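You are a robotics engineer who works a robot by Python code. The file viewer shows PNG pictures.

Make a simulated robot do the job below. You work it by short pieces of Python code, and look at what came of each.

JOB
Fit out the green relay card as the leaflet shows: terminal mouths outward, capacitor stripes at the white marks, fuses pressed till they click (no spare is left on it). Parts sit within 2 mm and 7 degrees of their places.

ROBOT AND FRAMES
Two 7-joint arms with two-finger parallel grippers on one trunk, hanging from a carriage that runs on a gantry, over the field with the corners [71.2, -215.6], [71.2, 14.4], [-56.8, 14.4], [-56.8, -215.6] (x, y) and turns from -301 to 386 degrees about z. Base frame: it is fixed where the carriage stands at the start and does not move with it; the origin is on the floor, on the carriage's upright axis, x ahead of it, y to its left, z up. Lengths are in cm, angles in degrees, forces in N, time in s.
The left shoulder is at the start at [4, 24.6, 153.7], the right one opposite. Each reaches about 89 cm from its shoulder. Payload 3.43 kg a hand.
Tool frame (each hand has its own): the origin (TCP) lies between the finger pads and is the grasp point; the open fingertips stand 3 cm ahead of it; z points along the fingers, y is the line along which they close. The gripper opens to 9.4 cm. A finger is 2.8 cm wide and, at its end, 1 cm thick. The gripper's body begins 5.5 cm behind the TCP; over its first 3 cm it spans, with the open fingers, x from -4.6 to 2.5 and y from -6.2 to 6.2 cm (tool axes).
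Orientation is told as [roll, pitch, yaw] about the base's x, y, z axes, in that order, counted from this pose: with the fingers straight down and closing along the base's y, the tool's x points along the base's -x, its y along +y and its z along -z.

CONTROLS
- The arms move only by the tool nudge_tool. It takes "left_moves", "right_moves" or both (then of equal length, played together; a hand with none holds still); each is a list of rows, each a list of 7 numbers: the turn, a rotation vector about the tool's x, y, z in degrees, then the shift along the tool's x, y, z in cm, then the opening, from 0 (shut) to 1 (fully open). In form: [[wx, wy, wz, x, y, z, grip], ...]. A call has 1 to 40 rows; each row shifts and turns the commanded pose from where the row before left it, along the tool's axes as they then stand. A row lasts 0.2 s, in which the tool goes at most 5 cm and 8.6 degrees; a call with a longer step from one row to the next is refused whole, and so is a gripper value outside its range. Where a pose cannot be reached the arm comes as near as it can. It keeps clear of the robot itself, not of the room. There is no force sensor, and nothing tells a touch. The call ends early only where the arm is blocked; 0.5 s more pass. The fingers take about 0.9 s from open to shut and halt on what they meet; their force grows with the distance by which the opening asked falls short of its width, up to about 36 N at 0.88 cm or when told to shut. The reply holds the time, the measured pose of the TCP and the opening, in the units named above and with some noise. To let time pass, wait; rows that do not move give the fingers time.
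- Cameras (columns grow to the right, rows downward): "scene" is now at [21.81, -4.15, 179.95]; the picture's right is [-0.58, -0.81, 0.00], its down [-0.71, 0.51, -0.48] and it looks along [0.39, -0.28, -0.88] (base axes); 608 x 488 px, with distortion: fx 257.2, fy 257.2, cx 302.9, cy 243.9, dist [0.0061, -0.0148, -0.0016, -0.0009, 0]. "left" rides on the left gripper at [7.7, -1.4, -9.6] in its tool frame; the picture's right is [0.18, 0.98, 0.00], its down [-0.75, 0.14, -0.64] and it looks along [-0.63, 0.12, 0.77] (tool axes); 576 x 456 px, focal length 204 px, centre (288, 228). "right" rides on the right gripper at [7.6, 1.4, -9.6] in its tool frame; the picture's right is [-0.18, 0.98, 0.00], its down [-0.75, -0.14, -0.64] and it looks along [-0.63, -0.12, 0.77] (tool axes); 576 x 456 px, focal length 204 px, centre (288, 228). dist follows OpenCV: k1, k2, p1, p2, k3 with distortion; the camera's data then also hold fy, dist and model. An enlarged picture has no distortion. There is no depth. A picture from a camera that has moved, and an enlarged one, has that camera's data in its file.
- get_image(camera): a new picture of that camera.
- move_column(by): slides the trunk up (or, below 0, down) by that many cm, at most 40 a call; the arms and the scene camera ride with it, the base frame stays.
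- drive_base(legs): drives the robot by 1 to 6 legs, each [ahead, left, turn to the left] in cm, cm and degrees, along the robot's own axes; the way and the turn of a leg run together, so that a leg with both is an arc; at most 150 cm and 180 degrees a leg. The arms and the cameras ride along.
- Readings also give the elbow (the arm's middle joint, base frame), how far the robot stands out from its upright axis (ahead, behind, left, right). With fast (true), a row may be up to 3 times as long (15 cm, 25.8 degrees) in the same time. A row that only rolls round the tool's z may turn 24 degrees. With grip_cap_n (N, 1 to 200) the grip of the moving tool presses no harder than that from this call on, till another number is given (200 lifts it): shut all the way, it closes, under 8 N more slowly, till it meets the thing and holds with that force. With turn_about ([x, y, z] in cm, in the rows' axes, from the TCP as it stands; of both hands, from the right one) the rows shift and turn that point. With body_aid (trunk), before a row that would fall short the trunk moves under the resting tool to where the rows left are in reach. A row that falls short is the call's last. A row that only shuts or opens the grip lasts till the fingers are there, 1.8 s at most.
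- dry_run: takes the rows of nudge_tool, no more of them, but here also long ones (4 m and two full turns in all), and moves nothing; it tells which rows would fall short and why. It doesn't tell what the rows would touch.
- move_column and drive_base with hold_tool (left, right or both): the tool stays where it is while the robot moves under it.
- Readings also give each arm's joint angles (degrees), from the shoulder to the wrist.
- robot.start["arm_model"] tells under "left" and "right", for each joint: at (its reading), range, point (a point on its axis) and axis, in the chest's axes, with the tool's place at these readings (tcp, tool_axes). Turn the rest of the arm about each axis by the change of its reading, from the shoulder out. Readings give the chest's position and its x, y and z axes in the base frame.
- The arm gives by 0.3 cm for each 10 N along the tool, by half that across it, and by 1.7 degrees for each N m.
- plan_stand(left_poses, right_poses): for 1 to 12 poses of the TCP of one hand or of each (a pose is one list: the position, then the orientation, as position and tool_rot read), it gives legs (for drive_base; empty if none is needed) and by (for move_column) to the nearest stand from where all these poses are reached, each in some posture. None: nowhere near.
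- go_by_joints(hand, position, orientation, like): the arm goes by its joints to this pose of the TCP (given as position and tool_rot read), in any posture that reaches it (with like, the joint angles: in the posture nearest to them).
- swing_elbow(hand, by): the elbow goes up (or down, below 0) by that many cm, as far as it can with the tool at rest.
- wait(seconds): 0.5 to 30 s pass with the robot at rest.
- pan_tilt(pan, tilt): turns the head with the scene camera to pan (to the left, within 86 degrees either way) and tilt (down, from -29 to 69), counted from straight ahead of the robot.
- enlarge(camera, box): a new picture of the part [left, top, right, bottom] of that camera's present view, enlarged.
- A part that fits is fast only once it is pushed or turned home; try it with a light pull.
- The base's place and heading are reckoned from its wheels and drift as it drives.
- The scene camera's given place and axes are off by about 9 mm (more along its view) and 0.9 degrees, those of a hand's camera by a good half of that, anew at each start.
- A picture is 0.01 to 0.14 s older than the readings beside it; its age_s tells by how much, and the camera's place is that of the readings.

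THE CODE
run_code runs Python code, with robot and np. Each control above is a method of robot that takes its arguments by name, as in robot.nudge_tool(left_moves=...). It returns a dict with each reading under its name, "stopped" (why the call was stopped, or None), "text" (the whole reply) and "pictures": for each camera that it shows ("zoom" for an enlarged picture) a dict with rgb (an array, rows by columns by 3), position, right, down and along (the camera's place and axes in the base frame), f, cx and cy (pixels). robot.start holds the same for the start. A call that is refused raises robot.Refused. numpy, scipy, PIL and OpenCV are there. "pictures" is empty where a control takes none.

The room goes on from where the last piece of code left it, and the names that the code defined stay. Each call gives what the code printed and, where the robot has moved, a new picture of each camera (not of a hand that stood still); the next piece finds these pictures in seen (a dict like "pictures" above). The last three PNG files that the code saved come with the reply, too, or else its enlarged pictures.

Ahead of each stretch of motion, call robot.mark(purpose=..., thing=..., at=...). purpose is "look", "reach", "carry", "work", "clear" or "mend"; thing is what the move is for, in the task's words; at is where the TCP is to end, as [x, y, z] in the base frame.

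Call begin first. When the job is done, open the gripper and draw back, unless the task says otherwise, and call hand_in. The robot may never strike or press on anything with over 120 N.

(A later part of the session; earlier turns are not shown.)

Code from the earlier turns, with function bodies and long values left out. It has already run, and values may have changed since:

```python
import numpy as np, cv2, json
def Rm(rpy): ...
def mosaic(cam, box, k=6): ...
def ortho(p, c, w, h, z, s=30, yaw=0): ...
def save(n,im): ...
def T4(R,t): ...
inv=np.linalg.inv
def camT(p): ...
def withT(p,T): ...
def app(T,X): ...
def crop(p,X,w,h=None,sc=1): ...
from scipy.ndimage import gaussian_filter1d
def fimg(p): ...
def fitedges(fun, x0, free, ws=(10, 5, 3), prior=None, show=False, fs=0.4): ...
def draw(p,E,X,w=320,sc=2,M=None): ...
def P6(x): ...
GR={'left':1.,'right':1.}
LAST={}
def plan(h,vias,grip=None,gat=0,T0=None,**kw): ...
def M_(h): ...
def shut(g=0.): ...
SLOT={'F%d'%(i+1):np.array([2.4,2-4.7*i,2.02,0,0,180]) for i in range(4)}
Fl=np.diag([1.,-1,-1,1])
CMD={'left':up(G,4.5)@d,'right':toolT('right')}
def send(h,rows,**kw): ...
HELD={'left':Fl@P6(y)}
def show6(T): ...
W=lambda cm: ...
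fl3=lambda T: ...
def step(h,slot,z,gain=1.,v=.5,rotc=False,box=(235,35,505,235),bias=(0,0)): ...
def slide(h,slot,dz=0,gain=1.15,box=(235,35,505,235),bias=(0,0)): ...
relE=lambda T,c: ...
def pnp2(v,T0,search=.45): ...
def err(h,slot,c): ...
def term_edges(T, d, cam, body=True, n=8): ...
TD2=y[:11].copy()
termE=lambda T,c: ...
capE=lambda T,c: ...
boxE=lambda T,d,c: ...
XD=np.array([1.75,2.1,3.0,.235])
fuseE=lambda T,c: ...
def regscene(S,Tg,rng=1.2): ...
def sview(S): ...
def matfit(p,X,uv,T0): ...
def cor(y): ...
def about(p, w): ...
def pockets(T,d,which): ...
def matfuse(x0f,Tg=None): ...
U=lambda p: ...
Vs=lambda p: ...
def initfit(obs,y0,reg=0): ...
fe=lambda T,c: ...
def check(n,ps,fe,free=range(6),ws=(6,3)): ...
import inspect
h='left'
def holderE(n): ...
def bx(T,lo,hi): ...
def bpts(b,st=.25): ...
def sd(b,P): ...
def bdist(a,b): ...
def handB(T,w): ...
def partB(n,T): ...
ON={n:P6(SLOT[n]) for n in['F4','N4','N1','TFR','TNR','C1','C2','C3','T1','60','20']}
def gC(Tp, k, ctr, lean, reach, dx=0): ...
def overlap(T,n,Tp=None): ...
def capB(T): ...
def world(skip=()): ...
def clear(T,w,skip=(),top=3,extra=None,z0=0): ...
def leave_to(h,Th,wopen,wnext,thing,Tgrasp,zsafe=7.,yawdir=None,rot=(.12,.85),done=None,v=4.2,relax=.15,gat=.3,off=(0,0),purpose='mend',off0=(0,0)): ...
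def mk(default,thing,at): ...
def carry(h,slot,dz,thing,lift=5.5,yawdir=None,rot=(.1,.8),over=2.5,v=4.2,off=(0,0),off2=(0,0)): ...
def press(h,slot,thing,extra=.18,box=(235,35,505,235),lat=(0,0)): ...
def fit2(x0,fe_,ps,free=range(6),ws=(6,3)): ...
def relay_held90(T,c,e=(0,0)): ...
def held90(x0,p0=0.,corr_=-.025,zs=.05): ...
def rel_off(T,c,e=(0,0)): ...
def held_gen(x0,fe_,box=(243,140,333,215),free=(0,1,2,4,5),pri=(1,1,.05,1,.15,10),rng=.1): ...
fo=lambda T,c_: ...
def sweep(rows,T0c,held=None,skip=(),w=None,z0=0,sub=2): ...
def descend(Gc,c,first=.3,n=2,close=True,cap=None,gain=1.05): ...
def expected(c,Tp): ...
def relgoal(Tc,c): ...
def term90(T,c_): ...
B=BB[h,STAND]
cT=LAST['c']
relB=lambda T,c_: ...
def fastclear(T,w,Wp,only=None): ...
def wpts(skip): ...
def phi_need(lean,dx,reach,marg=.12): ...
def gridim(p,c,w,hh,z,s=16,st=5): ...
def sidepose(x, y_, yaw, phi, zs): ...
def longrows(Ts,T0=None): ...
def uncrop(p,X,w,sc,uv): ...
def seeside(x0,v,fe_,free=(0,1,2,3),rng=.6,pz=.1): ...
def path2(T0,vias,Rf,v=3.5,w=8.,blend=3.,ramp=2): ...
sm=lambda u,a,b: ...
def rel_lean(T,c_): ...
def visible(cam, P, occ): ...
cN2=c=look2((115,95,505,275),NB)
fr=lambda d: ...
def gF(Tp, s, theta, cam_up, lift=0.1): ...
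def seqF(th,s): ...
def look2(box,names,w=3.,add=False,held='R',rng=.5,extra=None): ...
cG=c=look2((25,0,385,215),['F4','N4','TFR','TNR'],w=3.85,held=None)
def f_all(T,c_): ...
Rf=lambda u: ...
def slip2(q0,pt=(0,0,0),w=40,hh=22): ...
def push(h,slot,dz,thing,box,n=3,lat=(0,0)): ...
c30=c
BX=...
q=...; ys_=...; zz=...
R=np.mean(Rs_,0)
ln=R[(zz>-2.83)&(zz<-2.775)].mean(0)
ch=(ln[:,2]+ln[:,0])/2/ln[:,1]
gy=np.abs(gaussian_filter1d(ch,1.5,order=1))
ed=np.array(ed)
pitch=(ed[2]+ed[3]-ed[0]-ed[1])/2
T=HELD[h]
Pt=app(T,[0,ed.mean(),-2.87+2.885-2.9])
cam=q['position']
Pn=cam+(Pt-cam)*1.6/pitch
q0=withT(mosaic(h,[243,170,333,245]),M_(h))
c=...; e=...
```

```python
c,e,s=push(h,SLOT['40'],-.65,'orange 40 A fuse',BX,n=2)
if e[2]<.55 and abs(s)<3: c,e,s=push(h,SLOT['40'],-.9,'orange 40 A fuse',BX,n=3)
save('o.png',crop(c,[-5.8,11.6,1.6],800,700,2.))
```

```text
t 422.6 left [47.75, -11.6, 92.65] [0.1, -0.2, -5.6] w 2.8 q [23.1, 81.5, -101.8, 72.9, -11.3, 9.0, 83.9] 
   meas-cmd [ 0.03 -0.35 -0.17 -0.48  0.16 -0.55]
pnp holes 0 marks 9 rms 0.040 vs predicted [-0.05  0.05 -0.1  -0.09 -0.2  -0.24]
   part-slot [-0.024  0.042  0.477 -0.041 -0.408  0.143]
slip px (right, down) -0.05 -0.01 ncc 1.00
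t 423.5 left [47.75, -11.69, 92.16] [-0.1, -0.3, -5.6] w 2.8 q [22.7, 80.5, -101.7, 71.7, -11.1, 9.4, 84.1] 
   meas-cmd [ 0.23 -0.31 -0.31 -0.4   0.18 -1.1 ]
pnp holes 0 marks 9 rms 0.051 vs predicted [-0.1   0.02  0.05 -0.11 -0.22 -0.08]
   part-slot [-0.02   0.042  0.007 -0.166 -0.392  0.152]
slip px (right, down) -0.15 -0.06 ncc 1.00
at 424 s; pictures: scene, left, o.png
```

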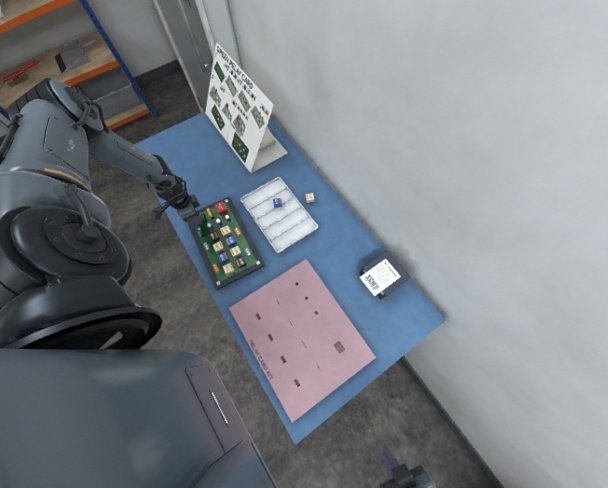

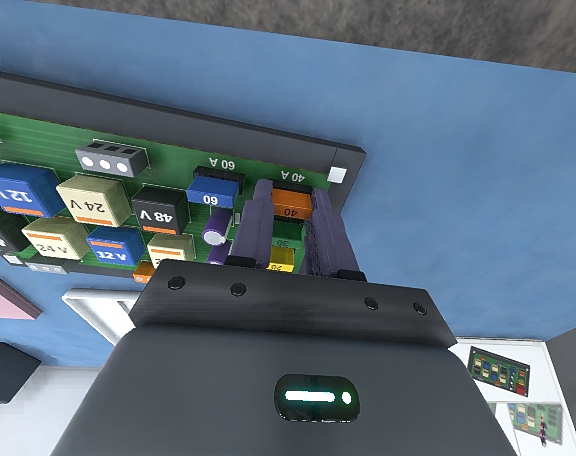

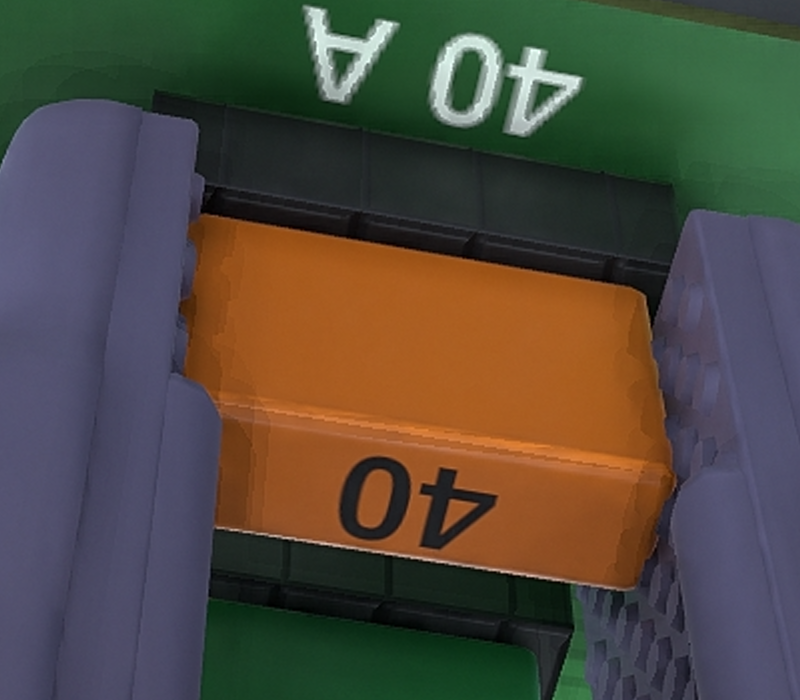

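```python
c,e,s=push(h,SLOT['40'],1.07,'orange 40 A fuse (light pull)',BX,n=3);c40=c;ON['40']=P6(SLOT['40'])
r=LAST['r'];print(r['right_position'],r['right_width'])
save('o.png',crop(c,[-5.8,11.6,1.6],600,500,1.5))
```

```text
t 424.4 left [47.75, -11.72, 92.18] [0.3, -0.2, -5.6] w 2.8 q [22.7, 80.9, -101.5, 72.1, -11.2, 8.9, 84.0] 
   meas-cmd [-0.09 -0.31 -0.28 -0.35  0.2  -0.04]
pnp holes 0 marks 8 rms 0.050 vs predicted [-0.1   0.02  0.04 -0.16 -0.2  -0.06]
   part-slot [-0.021  0.041  0.014  0.15  -0.394  0.121]
slip px (right, down) 0.06 0.02 ncc 1.00
[57.89, -103.89, 106.19] 0.03
at 424 s; pictures: scene, o.png
```

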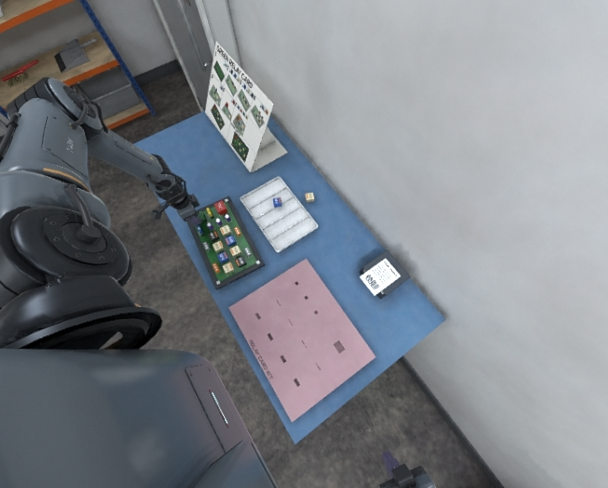

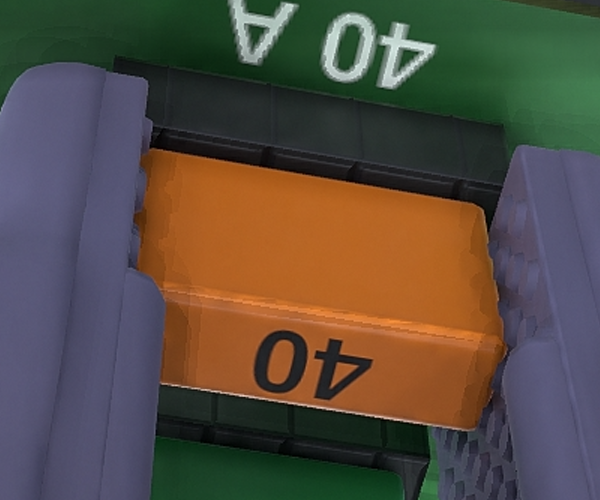

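```python
Tend=T4(Rm([0,-8,-5.6]),app(B,[-.5,1.5,17.5]))
robot.mark(purpose='clear',thing='orange 40 A fuse and the finished card',at=fl3(Tend))
send(h,[[0,0,0,0,0,.2,GR[h]]]+shut(W(3.55)))
rows=plan(h,[CMD[h][:3,3]+[0,0,7],Tend],T0=CMD[h],grip=1.,gat=.4,rot=(.25,.95),blend=3,v=3.5,ramp=2)
print(len(rows),sweep(rows,camT(c40)@inv(M_(h))@T4(np.eye(3),[0,0,0]),skip=['40'],sub=1))
r=robot.nudge_tool(left_moves=rows,right_moves=[[0,0,0,0,0,0,1.]]*len(rows));print(r['stopped'],r['left_position'],r['left_width'],r['right_position'],r['right_width'])
CMD[h]=Tend;GR[h]=1.
cE=look2((115,5,505,215),['F1','F2','F3','F4','N1','N2','N3','N4'],w=9.4,held=None)
save('o.png',cv2.resize(cE['rgb'],None,fx=.62,fy=.62,interpolation=cv2.INTER_AREA))
```

```text
t 425.3 left [47.74, -11.72, 92.19] [0.3, -0.2, -5.6] w 3.57 q [22.6, 80.8, -101.5, 72.1, -11.2, 8.9, 84.0] 
   meas-cmd [-0.09 -0.28 -0.28 -0.35  0.2  -0.26]
8 [((1.0, 'tip-', '60'), 0), ((4.86, 'tip-', 'floor'), 1), ((7.99, 'tip-', 'floor'), 2)]
None [52.13, -22.37, 105.2] 9.36 [57.87, -103.84, 106.17] 9.35
look2 marks 34 edges 873 med 0.21 lm res 0.48 vs predicted [ 0.   -0.06 -0.04 -0.1  -0.18  0.01]
at 428 s; pictures: scene, right, left, o.png
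```

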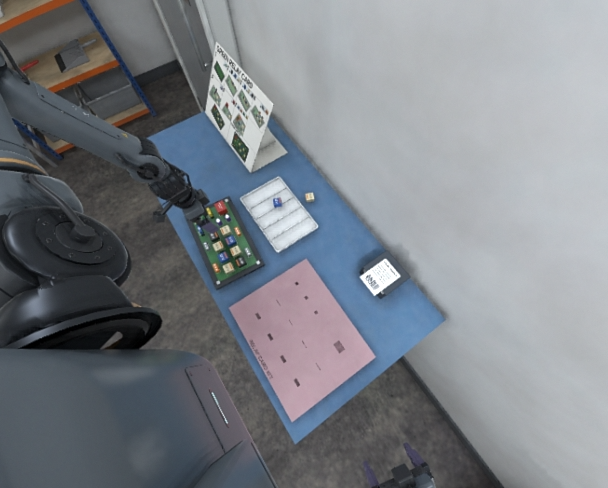

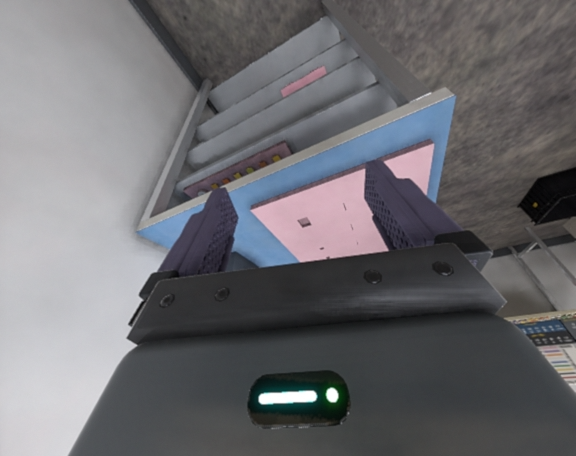

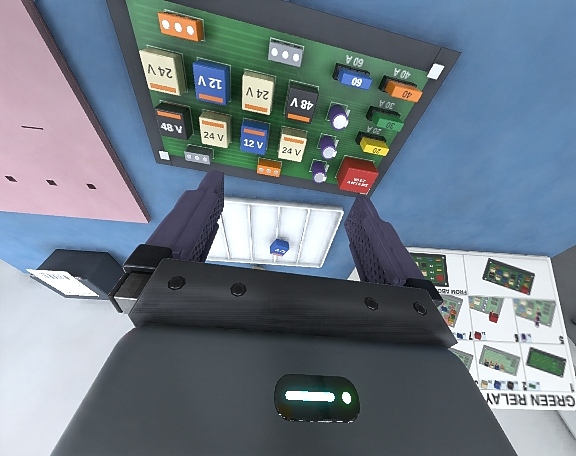

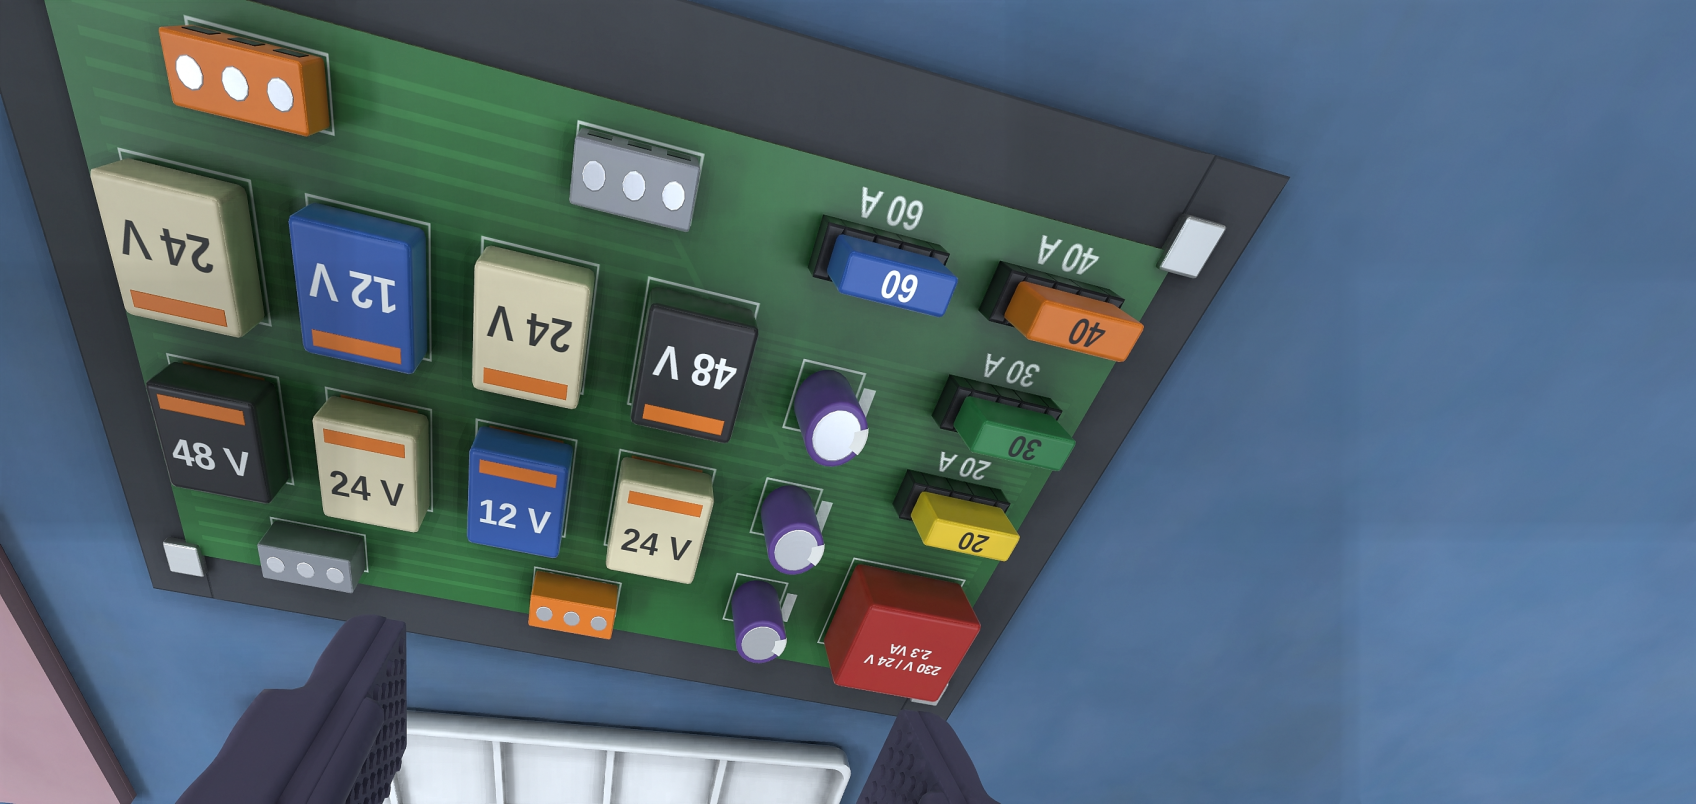

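```python
S=mosaic('scene',[175,180,285,300]);qs=sview(S);cS=pnp2(qs,camT(qs),.6) or qs;print('scene marks',len(cS.get('lm',[])))
fimg(cE);fimg(cS);ims=[]
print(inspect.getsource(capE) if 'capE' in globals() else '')
FE=lambda n:relE if n[0] in'FN' else(lambda T,c_:boxE(T,XD,c_)) if n=='T1' else termE if n[0]=='T' else capE if n[0]=='C' else fuseE
allE={}
for n in SLOT:
    fe_=FE(n)
    try:
        y,inf=fitedges(lambda y:[(p,fe_(P6(y),p['position'])) for p in(cE,cS)],SLOT[n],range(6),ws=(5,3))
        print(n,(y-SLOT[n]).round(2),'med %.2f inl %.2f'%(inf['med'],inf['inl']))
    except Exception as ex:print(n,'fail',ex)
    allE.update({(n,k):v_ for k,v_ in fe_(P6(SLOT[n]),cE['position']).items()})
save('a.png',draw(cE,allE,[-1.5,-1,1],w=1700,sc=.8)[330:1330])
L=mosaic('left',[400,245,560,305]);save('b.png',cv2.resize(np.ascontiguousarray(L['rgb'][::-1,::-1]),None,fx=1.5,fy=1.5,interpolation=cv2.INTER_CUBIC))
save('c.png',ortho(cE,[0,0],36,22,2.,36))
```

```text
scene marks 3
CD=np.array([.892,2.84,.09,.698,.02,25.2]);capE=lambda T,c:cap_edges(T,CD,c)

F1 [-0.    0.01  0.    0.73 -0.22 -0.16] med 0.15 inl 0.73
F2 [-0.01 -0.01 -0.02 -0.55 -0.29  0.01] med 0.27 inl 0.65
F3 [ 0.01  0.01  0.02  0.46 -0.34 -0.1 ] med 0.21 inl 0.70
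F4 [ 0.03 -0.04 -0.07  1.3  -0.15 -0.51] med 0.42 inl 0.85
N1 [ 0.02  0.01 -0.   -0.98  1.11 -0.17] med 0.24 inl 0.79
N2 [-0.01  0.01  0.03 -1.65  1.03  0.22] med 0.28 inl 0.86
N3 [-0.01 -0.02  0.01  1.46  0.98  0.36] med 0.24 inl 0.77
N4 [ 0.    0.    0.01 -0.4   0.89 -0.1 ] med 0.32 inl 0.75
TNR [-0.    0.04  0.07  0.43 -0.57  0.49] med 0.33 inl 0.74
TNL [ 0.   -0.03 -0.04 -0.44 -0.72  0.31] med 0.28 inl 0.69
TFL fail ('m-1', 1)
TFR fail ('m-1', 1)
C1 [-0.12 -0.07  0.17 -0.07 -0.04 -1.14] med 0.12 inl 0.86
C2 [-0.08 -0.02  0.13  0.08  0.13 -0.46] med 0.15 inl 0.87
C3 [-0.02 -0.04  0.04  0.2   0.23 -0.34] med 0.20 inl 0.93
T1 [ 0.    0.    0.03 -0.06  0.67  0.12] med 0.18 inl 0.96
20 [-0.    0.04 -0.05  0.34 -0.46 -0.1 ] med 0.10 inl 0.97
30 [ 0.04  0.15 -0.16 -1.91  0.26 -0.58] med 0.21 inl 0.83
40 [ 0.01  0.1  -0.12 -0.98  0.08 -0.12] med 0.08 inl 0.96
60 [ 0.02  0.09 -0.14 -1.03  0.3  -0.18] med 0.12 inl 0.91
at 428 s; pictures: a.png, b.png, c.png
```

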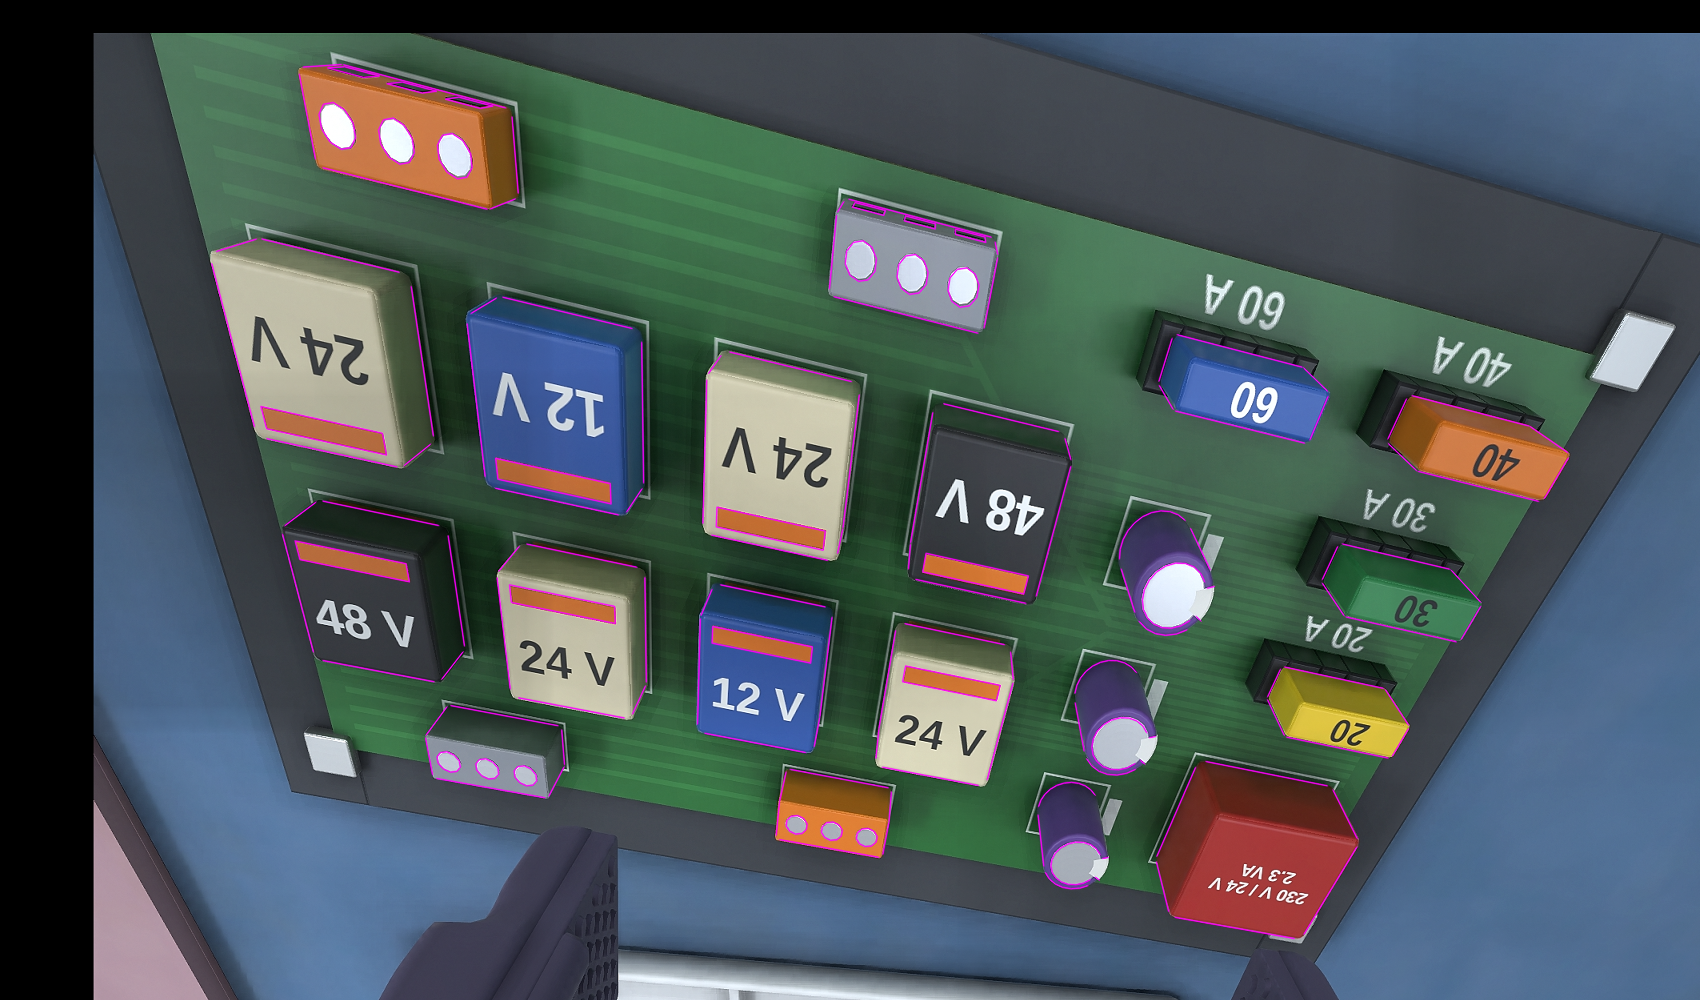

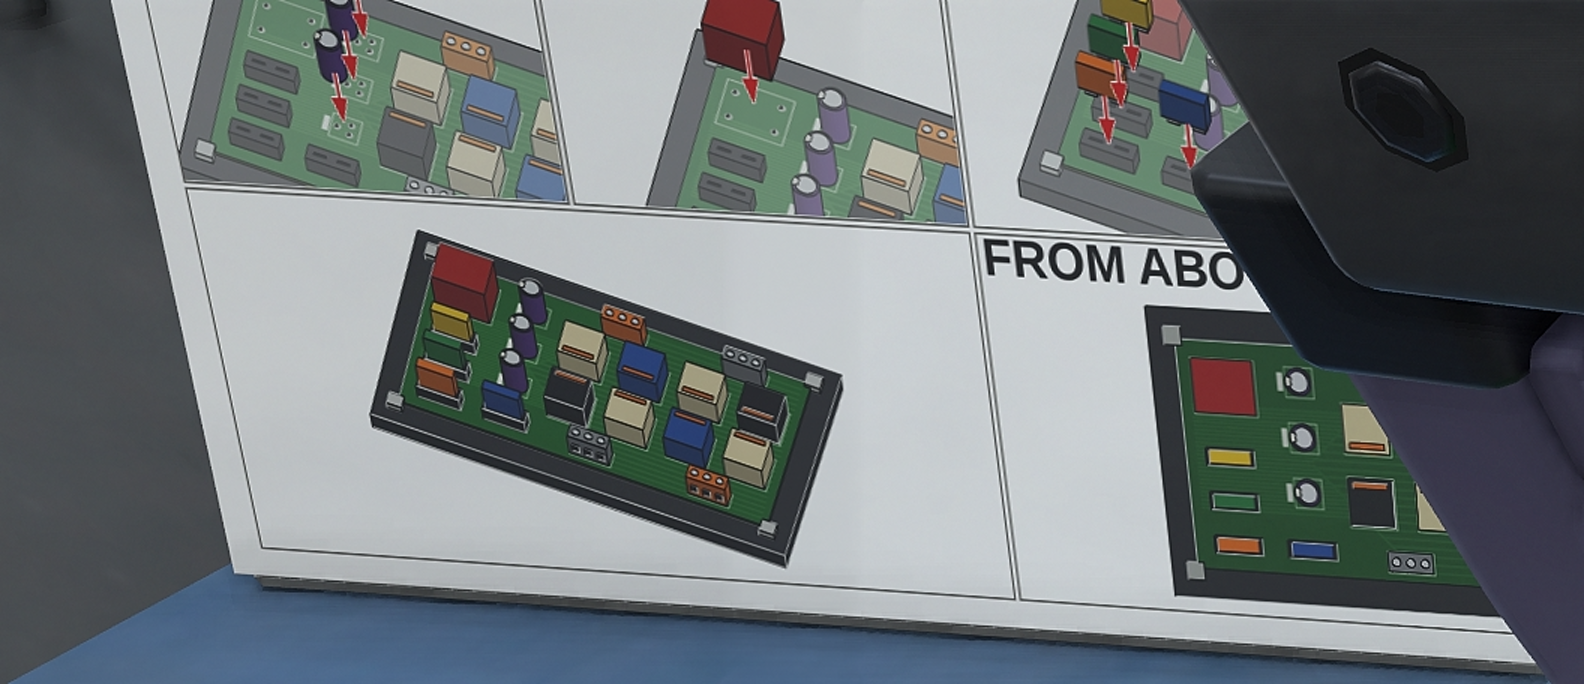

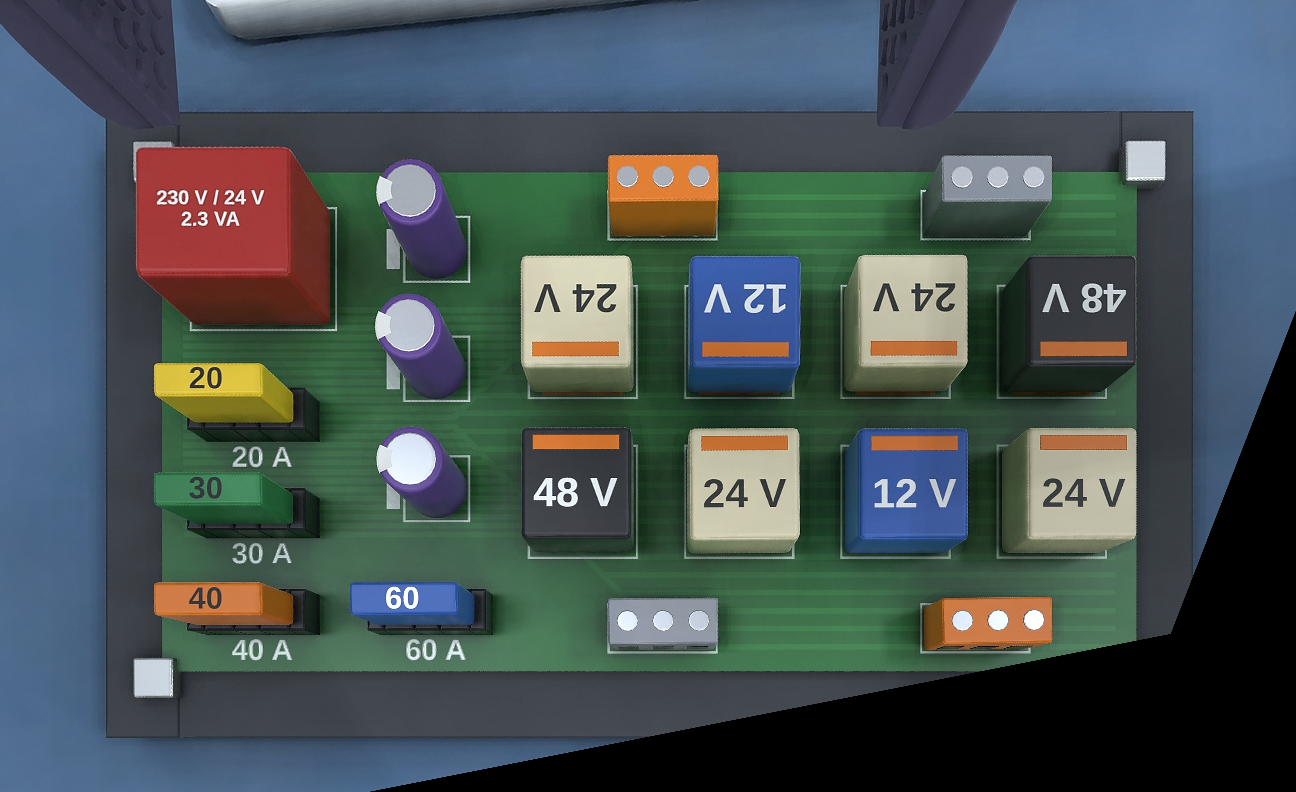

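```python
tE=lambda T,c_:term_edges(T,TD2[:7],c_,n=10)
for n,fe_,ps in(('C1',capE,(cE,cT)),('C2',capE,(cE,cT,cN2)),('C3',capE,(cE,cT,cN2)),('TFL',tE,(cE,cS)),('TFR',tE,(cE,cG)),('60',fuseE,(cE,cN2,c30)),('20',fuseE,(cE,cN2)),('30',fuseE,(cE,c30)),('40',fuseE,(cE,c40))):
    for p in ps:fimg(p)
    try:
        y,inf=fitedges(lambda y:[(p,fe_(P6(y),p['position'])) for p in ps],SLOT[n],range(6),ws=(6,3));print(n,(y-SLOT[n]).round(2),'med %.2f inl %.2f'%(inf['med'],inf['inl']))
    except Exception as ex:print(n,'fail',ex)
S=mosaic('scene',[150,120,450,450]);save('o.png',cv2.resize(S['rgb'],None,fx=.55,fy=.55,interpolation=cv2.INTER_AREA))
```

```text
C1 [-0.   -0.01 -0.    0.36  0.24 -0.37] med 0.37 inl 0.72
C2 [-0.03  0.01  0.   -0.47 -0.23 -0.74] med 0.53 inl 0.65
C3 [-0.   -0.02  0.   -0.58  0.07 -0.61] med 0.70 inl 0.63
TFL [-0.02 -0.02  0.03 -0.58  2.71 -0.17] med 0.33 inl 0.84
TFR [-0.    0.01 -0.01 -0.07 -1.38 -0.15] med 0.41 inl 0.69
60 [-0.02  0.05 -0.02 -0.11 -0.52  0.2 ] med 0.26 inl 0.91
20 [ 0.01  0.05 -0.04 -0.14  0.19  0.09] med 0.22 inl 0.95
30 [ 0.01  0.05 -0.04 -0.    0.21 -0.31] med 0.26 inl 0.75
40 [-0.01  0.05 -0.04  0.03 -0.17 -0.16] med 0.21 inl 0.81
at 428 s; pictures: o.png
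```

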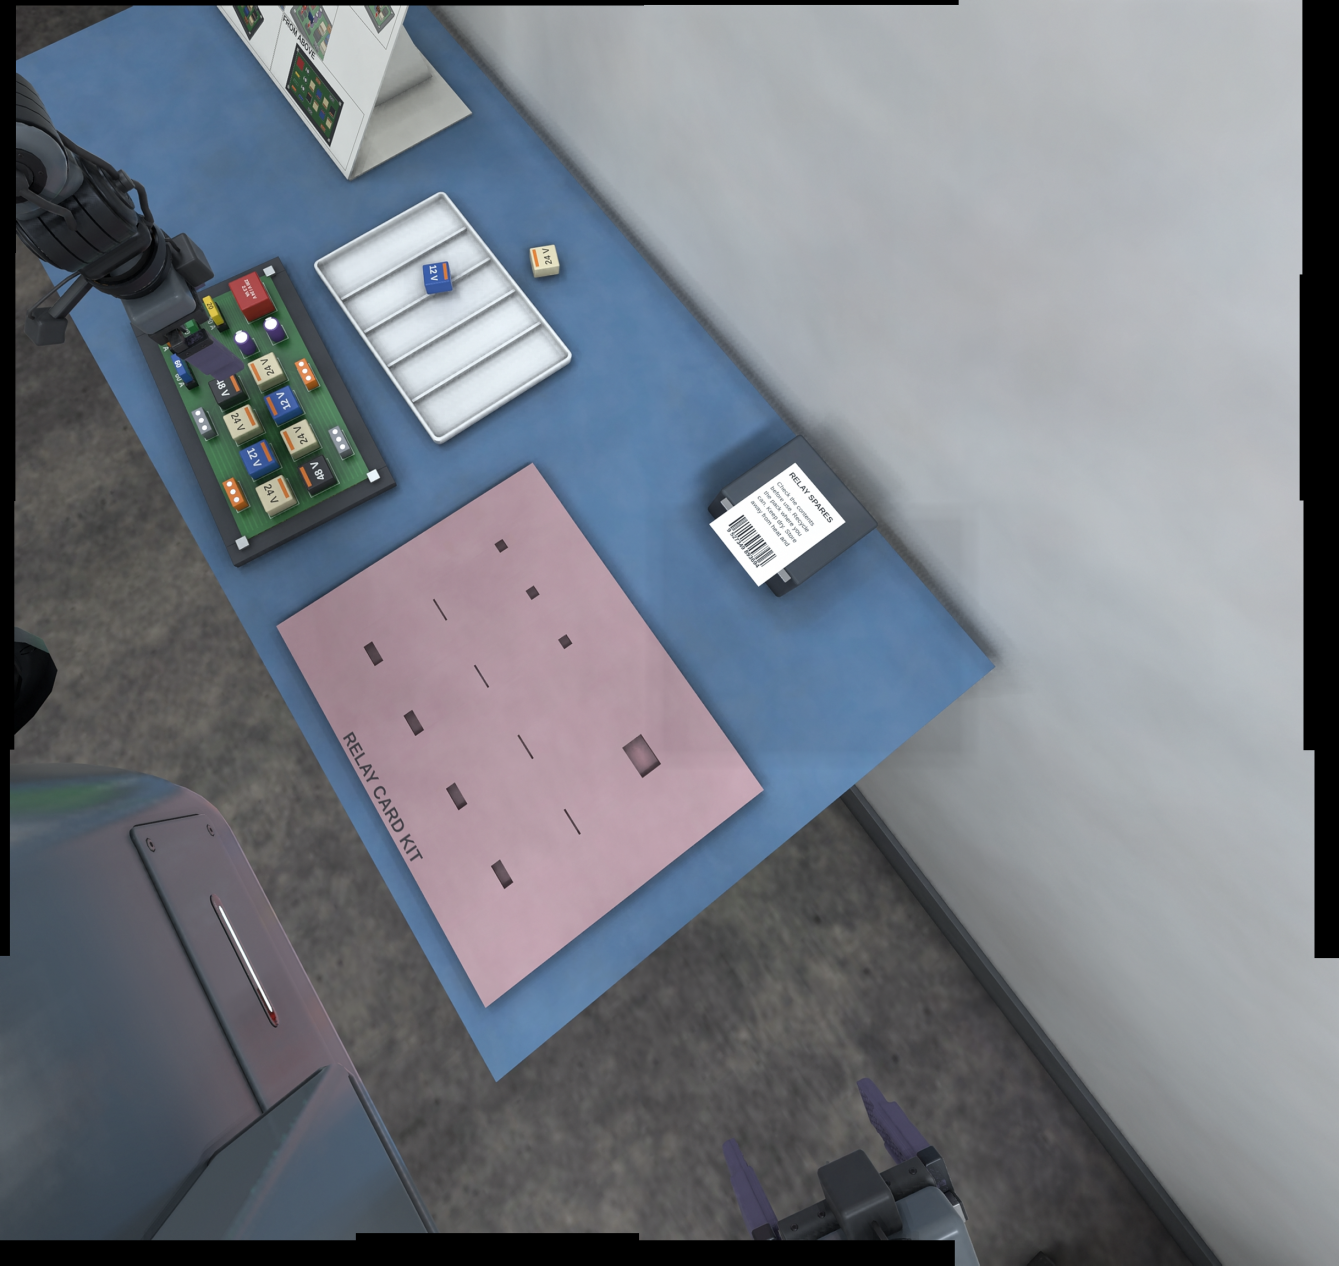

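Request:
hand_in()

```text
Handed in.
```

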